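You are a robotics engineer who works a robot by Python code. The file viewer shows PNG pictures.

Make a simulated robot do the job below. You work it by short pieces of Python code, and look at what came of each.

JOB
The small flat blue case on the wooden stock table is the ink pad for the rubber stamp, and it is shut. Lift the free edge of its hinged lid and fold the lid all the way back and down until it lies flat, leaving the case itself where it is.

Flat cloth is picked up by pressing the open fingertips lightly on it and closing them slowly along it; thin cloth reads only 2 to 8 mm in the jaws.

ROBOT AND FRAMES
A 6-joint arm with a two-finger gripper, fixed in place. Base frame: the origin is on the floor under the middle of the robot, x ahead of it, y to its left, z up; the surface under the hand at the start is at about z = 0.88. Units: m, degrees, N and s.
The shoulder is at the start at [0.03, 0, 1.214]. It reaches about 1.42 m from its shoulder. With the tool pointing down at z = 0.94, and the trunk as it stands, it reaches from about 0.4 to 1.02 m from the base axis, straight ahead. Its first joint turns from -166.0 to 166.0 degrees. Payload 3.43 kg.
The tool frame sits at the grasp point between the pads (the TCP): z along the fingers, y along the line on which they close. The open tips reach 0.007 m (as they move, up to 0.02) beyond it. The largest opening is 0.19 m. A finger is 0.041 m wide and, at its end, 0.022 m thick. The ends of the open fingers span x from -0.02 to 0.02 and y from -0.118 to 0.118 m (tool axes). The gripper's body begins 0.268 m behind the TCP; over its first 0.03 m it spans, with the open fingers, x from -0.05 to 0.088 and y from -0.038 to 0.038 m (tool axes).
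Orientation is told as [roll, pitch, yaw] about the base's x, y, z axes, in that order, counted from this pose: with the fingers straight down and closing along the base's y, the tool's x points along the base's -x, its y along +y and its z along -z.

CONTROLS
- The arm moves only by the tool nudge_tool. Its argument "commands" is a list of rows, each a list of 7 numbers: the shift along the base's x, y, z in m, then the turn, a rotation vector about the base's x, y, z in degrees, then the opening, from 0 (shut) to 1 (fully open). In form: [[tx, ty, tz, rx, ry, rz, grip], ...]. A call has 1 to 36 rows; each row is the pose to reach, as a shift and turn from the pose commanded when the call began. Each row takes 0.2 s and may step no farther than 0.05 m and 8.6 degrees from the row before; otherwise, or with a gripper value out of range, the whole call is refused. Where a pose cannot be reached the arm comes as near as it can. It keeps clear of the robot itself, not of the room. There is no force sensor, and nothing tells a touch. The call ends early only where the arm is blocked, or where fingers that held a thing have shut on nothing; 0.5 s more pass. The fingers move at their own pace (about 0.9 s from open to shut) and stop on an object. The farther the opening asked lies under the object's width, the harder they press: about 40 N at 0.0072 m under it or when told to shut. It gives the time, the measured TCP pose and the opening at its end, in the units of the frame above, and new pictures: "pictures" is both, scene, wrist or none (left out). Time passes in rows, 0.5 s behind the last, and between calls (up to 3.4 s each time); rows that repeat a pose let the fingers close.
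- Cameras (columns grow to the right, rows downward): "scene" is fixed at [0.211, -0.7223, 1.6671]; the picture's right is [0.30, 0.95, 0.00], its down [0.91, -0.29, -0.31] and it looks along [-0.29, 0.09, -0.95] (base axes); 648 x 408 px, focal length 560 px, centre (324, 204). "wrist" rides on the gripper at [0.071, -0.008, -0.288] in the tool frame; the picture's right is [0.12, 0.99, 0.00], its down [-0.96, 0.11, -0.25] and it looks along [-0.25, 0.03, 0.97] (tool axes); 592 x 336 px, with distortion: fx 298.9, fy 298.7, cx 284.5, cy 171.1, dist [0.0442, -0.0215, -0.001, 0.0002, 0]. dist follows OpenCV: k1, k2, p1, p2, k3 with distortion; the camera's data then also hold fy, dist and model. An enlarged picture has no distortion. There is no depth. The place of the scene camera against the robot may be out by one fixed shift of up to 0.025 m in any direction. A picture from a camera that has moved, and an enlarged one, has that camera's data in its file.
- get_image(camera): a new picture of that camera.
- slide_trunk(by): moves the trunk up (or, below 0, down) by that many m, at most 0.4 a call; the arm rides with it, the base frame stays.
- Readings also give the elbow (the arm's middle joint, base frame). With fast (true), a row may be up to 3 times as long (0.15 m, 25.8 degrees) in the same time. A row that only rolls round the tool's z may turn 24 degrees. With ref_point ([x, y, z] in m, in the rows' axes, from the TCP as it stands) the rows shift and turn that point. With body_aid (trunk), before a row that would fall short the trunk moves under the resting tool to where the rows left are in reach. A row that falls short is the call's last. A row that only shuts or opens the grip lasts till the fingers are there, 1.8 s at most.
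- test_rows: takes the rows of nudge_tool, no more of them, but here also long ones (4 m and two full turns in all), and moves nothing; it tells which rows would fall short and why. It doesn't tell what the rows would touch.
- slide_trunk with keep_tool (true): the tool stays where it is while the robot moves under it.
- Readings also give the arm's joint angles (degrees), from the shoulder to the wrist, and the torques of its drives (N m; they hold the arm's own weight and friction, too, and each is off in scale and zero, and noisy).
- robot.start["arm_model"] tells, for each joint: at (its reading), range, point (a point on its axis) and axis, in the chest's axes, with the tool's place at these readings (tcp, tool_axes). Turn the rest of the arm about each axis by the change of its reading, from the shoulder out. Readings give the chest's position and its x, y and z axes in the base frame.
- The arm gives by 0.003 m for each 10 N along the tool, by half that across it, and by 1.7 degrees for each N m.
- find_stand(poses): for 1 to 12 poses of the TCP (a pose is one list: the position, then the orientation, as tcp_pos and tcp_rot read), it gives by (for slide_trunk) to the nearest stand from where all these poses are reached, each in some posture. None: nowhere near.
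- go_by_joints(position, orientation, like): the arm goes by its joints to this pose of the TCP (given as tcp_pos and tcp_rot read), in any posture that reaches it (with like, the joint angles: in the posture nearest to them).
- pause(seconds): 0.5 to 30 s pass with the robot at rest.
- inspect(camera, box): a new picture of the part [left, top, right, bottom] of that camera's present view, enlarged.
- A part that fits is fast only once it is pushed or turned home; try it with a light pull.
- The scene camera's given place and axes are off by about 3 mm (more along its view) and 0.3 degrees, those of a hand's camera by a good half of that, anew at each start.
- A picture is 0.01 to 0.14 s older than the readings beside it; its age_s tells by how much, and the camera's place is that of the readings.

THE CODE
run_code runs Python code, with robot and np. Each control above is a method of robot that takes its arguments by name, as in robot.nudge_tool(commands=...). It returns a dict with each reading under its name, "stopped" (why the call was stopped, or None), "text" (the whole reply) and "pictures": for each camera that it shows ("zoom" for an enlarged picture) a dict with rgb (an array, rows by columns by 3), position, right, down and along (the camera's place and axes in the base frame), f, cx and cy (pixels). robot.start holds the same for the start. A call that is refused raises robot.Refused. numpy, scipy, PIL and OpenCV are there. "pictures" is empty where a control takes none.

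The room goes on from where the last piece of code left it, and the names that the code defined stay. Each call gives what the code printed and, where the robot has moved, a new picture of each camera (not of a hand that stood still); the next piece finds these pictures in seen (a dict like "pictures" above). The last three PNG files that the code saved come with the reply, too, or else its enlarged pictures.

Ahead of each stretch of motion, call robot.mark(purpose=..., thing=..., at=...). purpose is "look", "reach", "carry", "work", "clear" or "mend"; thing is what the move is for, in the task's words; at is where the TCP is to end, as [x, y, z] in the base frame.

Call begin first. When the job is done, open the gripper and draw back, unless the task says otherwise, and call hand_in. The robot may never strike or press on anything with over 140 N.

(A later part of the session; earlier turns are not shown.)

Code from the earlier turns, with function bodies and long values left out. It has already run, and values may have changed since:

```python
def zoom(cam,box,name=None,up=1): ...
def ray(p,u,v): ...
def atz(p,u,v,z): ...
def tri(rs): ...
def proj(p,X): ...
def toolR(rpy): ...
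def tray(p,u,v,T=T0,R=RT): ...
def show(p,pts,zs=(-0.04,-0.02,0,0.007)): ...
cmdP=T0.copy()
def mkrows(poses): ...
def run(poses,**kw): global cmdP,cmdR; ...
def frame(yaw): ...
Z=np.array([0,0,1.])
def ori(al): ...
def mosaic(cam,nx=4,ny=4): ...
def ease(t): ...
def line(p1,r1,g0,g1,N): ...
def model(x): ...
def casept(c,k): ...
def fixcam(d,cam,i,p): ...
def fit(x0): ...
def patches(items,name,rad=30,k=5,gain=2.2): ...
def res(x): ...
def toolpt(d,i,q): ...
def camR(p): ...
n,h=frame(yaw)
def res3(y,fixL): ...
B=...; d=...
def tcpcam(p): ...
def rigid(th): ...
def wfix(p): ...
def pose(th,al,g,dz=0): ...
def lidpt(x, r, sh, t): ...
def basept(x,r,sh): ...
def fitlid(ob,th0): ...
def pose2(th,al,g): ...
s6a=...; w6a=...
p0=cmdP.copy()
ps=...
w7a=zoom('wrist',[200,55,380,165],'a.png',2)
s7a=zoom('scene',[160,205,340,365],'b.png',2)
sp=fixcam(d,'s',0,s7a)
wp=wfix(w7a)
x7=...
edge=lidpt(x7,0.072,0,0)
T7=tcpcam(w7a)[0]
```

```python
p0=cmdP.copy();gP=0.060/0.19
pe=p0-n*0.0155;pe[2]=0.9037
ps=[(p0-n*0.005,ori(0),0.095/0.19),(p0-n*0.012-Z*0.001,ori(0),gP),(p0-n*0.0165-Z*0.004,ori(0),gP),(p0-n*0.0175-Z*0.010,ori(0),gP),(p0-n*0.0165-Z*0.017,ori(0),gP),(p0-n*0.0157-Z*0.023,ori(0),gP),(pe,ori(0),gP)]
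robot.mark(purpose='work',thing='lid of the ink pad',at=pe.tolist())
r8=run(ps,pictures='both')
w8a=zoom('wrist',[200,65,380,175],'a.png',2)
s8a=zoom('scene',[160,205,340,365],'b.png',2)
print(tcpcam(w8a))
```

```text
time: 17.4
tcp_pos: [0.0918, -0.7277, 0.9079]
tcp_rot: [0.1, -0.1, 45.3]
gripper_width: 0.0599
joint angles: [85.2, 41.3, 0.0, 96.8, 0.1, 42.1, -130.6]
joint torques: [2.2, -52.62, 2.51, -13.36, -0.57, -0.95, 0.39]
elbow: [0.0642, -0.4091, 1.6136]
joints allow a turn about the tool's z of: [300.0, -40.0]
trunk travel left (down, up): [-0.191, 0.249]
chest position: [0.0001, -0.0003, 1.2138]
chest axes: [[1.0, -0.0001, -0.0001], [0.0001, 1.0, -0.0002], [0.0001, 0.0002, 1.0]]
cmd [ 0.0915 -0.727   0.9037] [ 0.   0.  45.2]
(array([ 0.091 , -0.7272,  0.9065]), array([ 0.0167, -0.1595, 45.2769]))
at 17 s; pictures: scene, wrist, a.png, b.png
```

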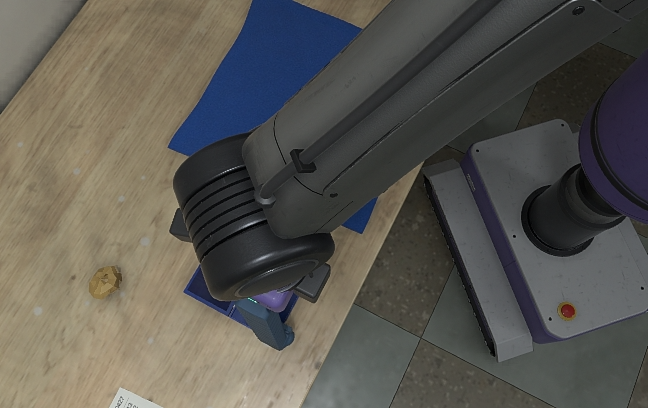

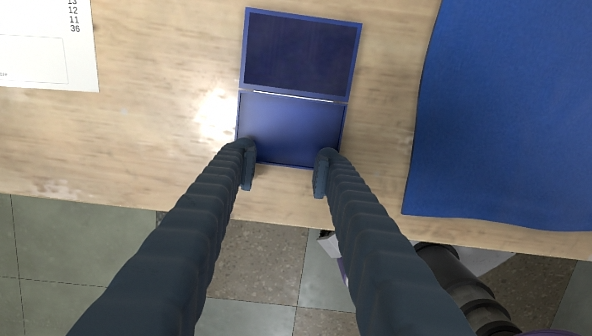

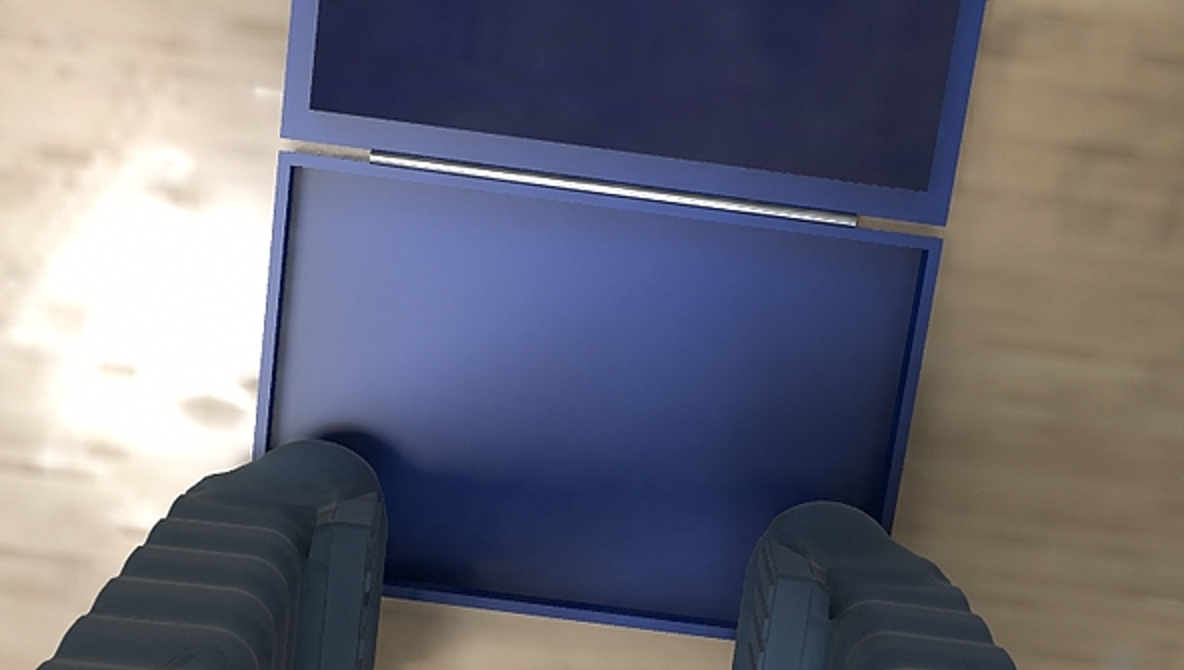

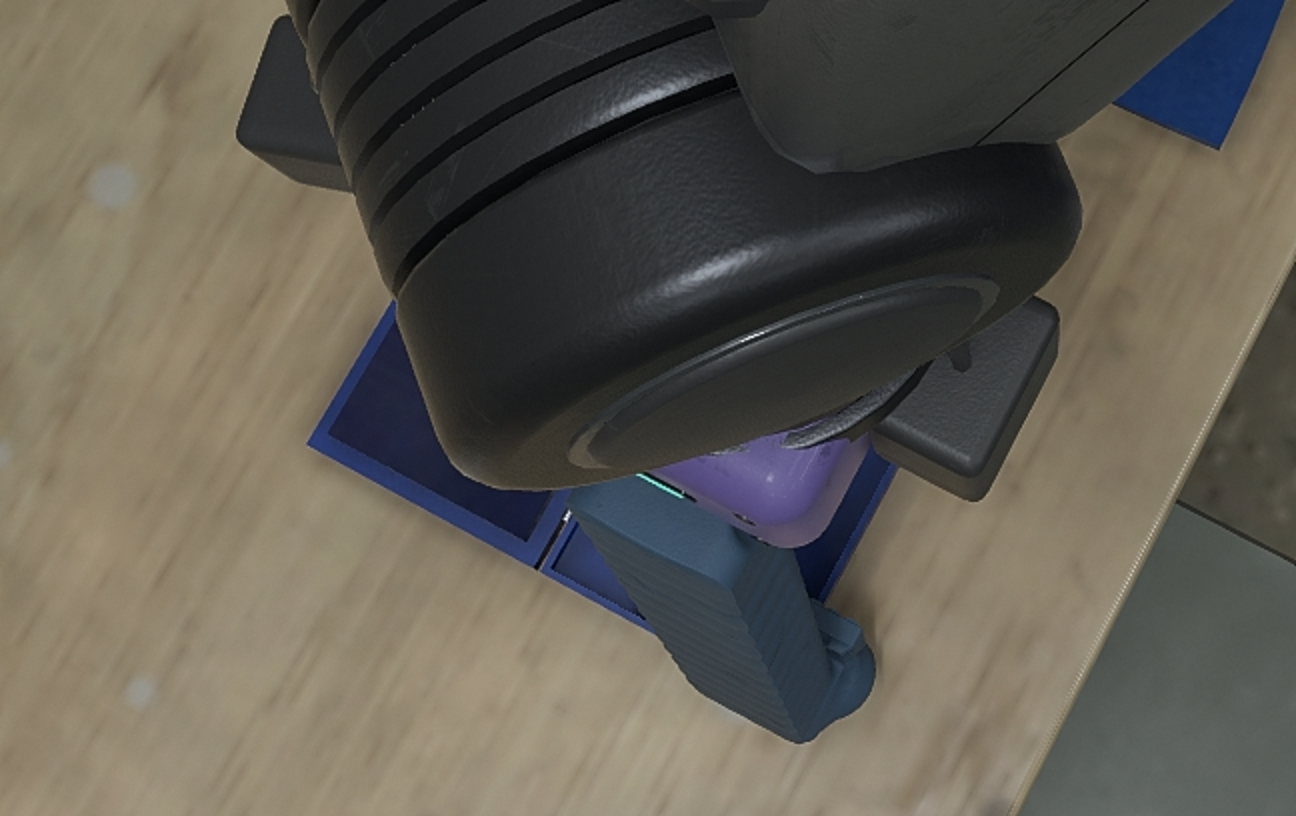

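```python
p0=cmdP.copy();N=9
c1=p0+Z*0.10;pe=p0+np.array([-0.11,0,0.17])
ps=[]
for i in range(1,N+1):
    t=ease(i/N);ps.append(((1-t)**2*p0+2*t*(1-t)*c1+t*t*pe,ori(0),gP+(1-gP)*np.clip((i-2)/6,0,1)))
robot.mark(purpose='clear',thing='ink pad',at=pe.tolist())
r9=run(ps,pictures='both')
s9a=zoom('scene',[160,215,340,360],'a.png',2)
c=proj(r9['pictures']['wrist'],x7[:3]);print(c)
w9a=zoom('wrist',[int(c[0]-80),int(c[1]-58),int(c[0]+80),int(c[1]+58)],'b.png',2)
```

```text
time: 19.7
tcp_pos: [-0.0177, -0.7268, 1.075]
tcp_rot: [-0.2, -0.2, 45.3]
gripper_width: 0.1898
joint angles: [93.8, 31.5, 0.0, 89.8, 0.2, 58.6, -139.3]
joint torques: [1.66, -52.69, 2.38, -18.02, -0.18, 0.22, 0.32]
elbow: [0.0085, -0.3359, 1.6781]
joints allow a turn about the tool's z of: [310.0, -30.0]
trunk travel left (down, up): [-0.191, 0.249]
chest position: [0.0, -0.0009, 1.2137]
chest axes: [[1.0, -0.0001, -0.0001], [0.0001, 1.0, 0.0003], [0.0001, -0.0003, 1.0]]
cmd [-0.0185 -0.727   1.0737] [ 0.   0.  45.2]
[238.2674 137.0526]
at 20 s; pictures: scene, wrist, a.png, b.png
```

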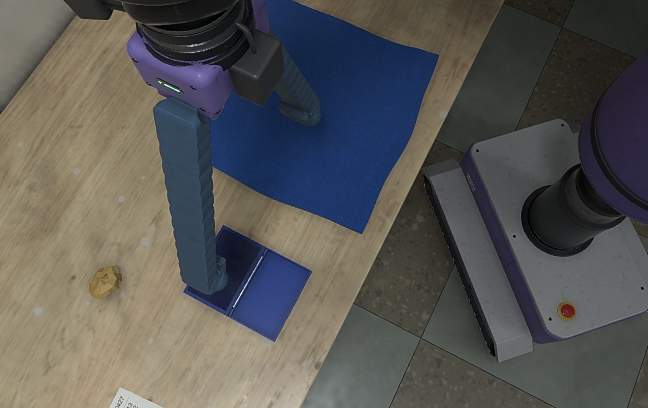

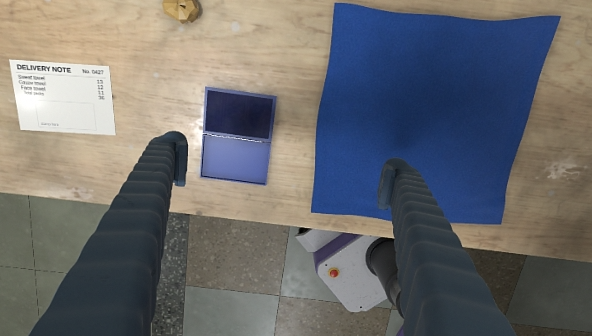

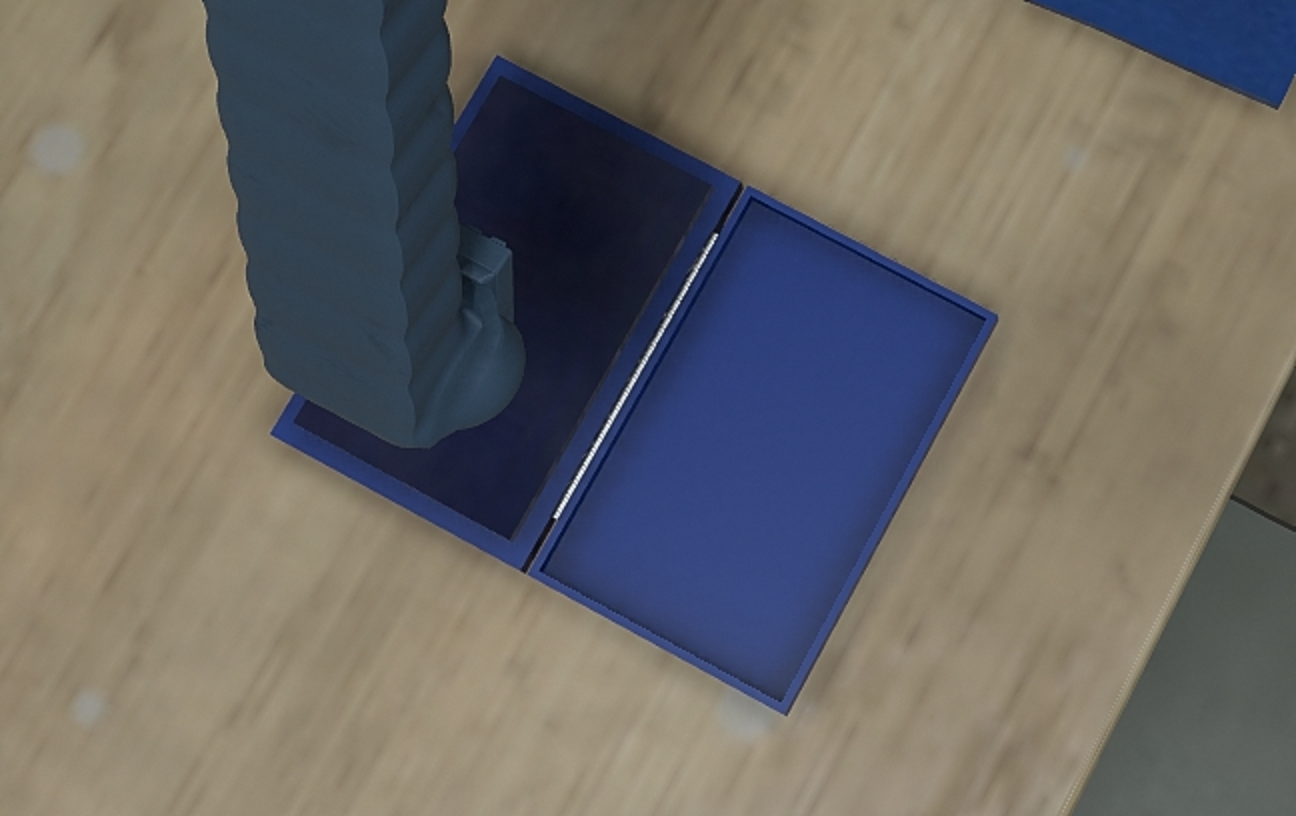

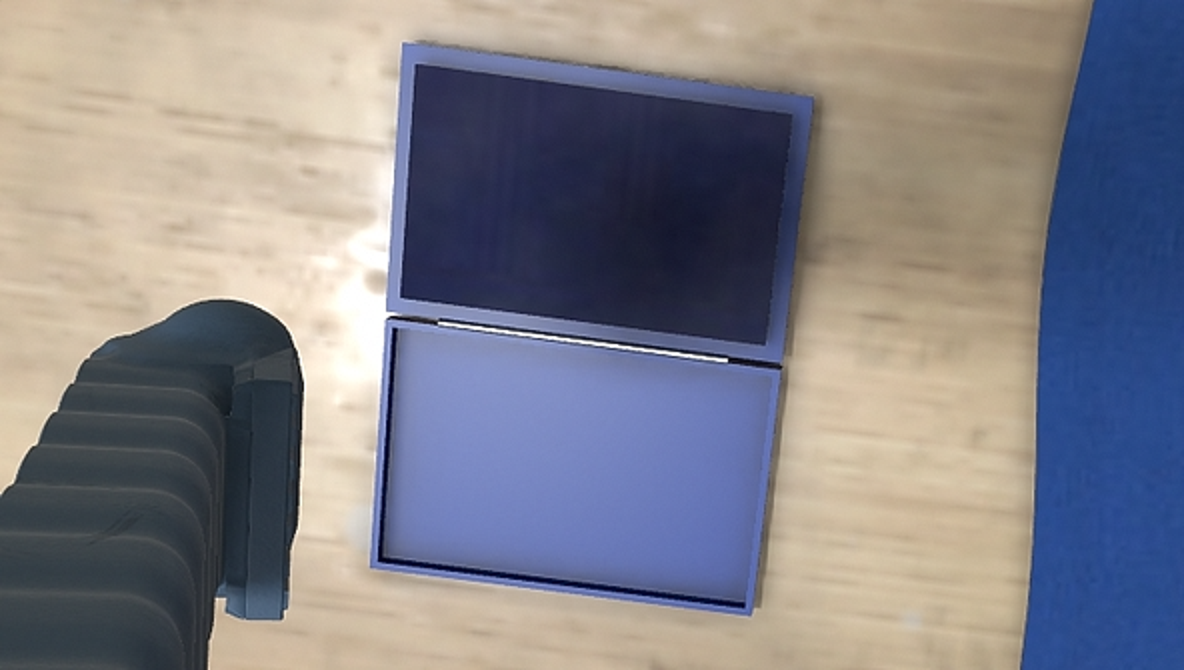

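```python
sp=fixcam(d,'s',0,s9a);wp=wfix(w9a)
ks=[(0.073,1),(0.073,-1),(0.001,1),(0.001,-1),(0.073,1,0),(0.073,-1,0)]
su=[(498,55),(271,432),(741,182),(522,568),(996,315),(783,713)]
wu=[(814,98),(403,43),(783,362),(386,311),(752,616),(370,568)]
x9=fitlid([(sp,k,*u) for k,u in zip(ks,su)]+[(wp,k,*u) for k,u in zip(ks,wu)],178)
for k,a,b in zip(ks,su,wu): print(k,tri([ray(sp,a[0]/2,a[1]/2),ray(wp,b[0]/2,b[1]/2)])[0])
```

```text
[  0.0413  -0.7775   0.8873  44.8647 179.7867] hinge shift [-0.0075  0.001   0.0009]
[-2.3  1.6 -2.3  3.7 -1.8  0.3 -3.7  3.6  0.6  0.5 -0.3  2.5  4.2  0.1
  3.8 -0.9  2.6  2.   2.4  0.7  2.5  1.9  1.5  1.2]
(0.073, 1) [-0.0485 -0.7899  0.8887]
(0.073, -1) [ 0.0286 -0.8671  0.8904]
(0.001, 1) [ 0.002  -0.7394  0.8867]
(0.001, -1) [ 0.0792 -0.8168  0.8889]
(0.073, 1, 0) [ 0.0543 -0.6876  0.8878]
(0.073, -1, 0) [ 0.1315 -0.7651  0.8885]
at 20 s; pictures: none, as the robot has not moved
```

Request:
hand_in()

```text
Handed in.
```

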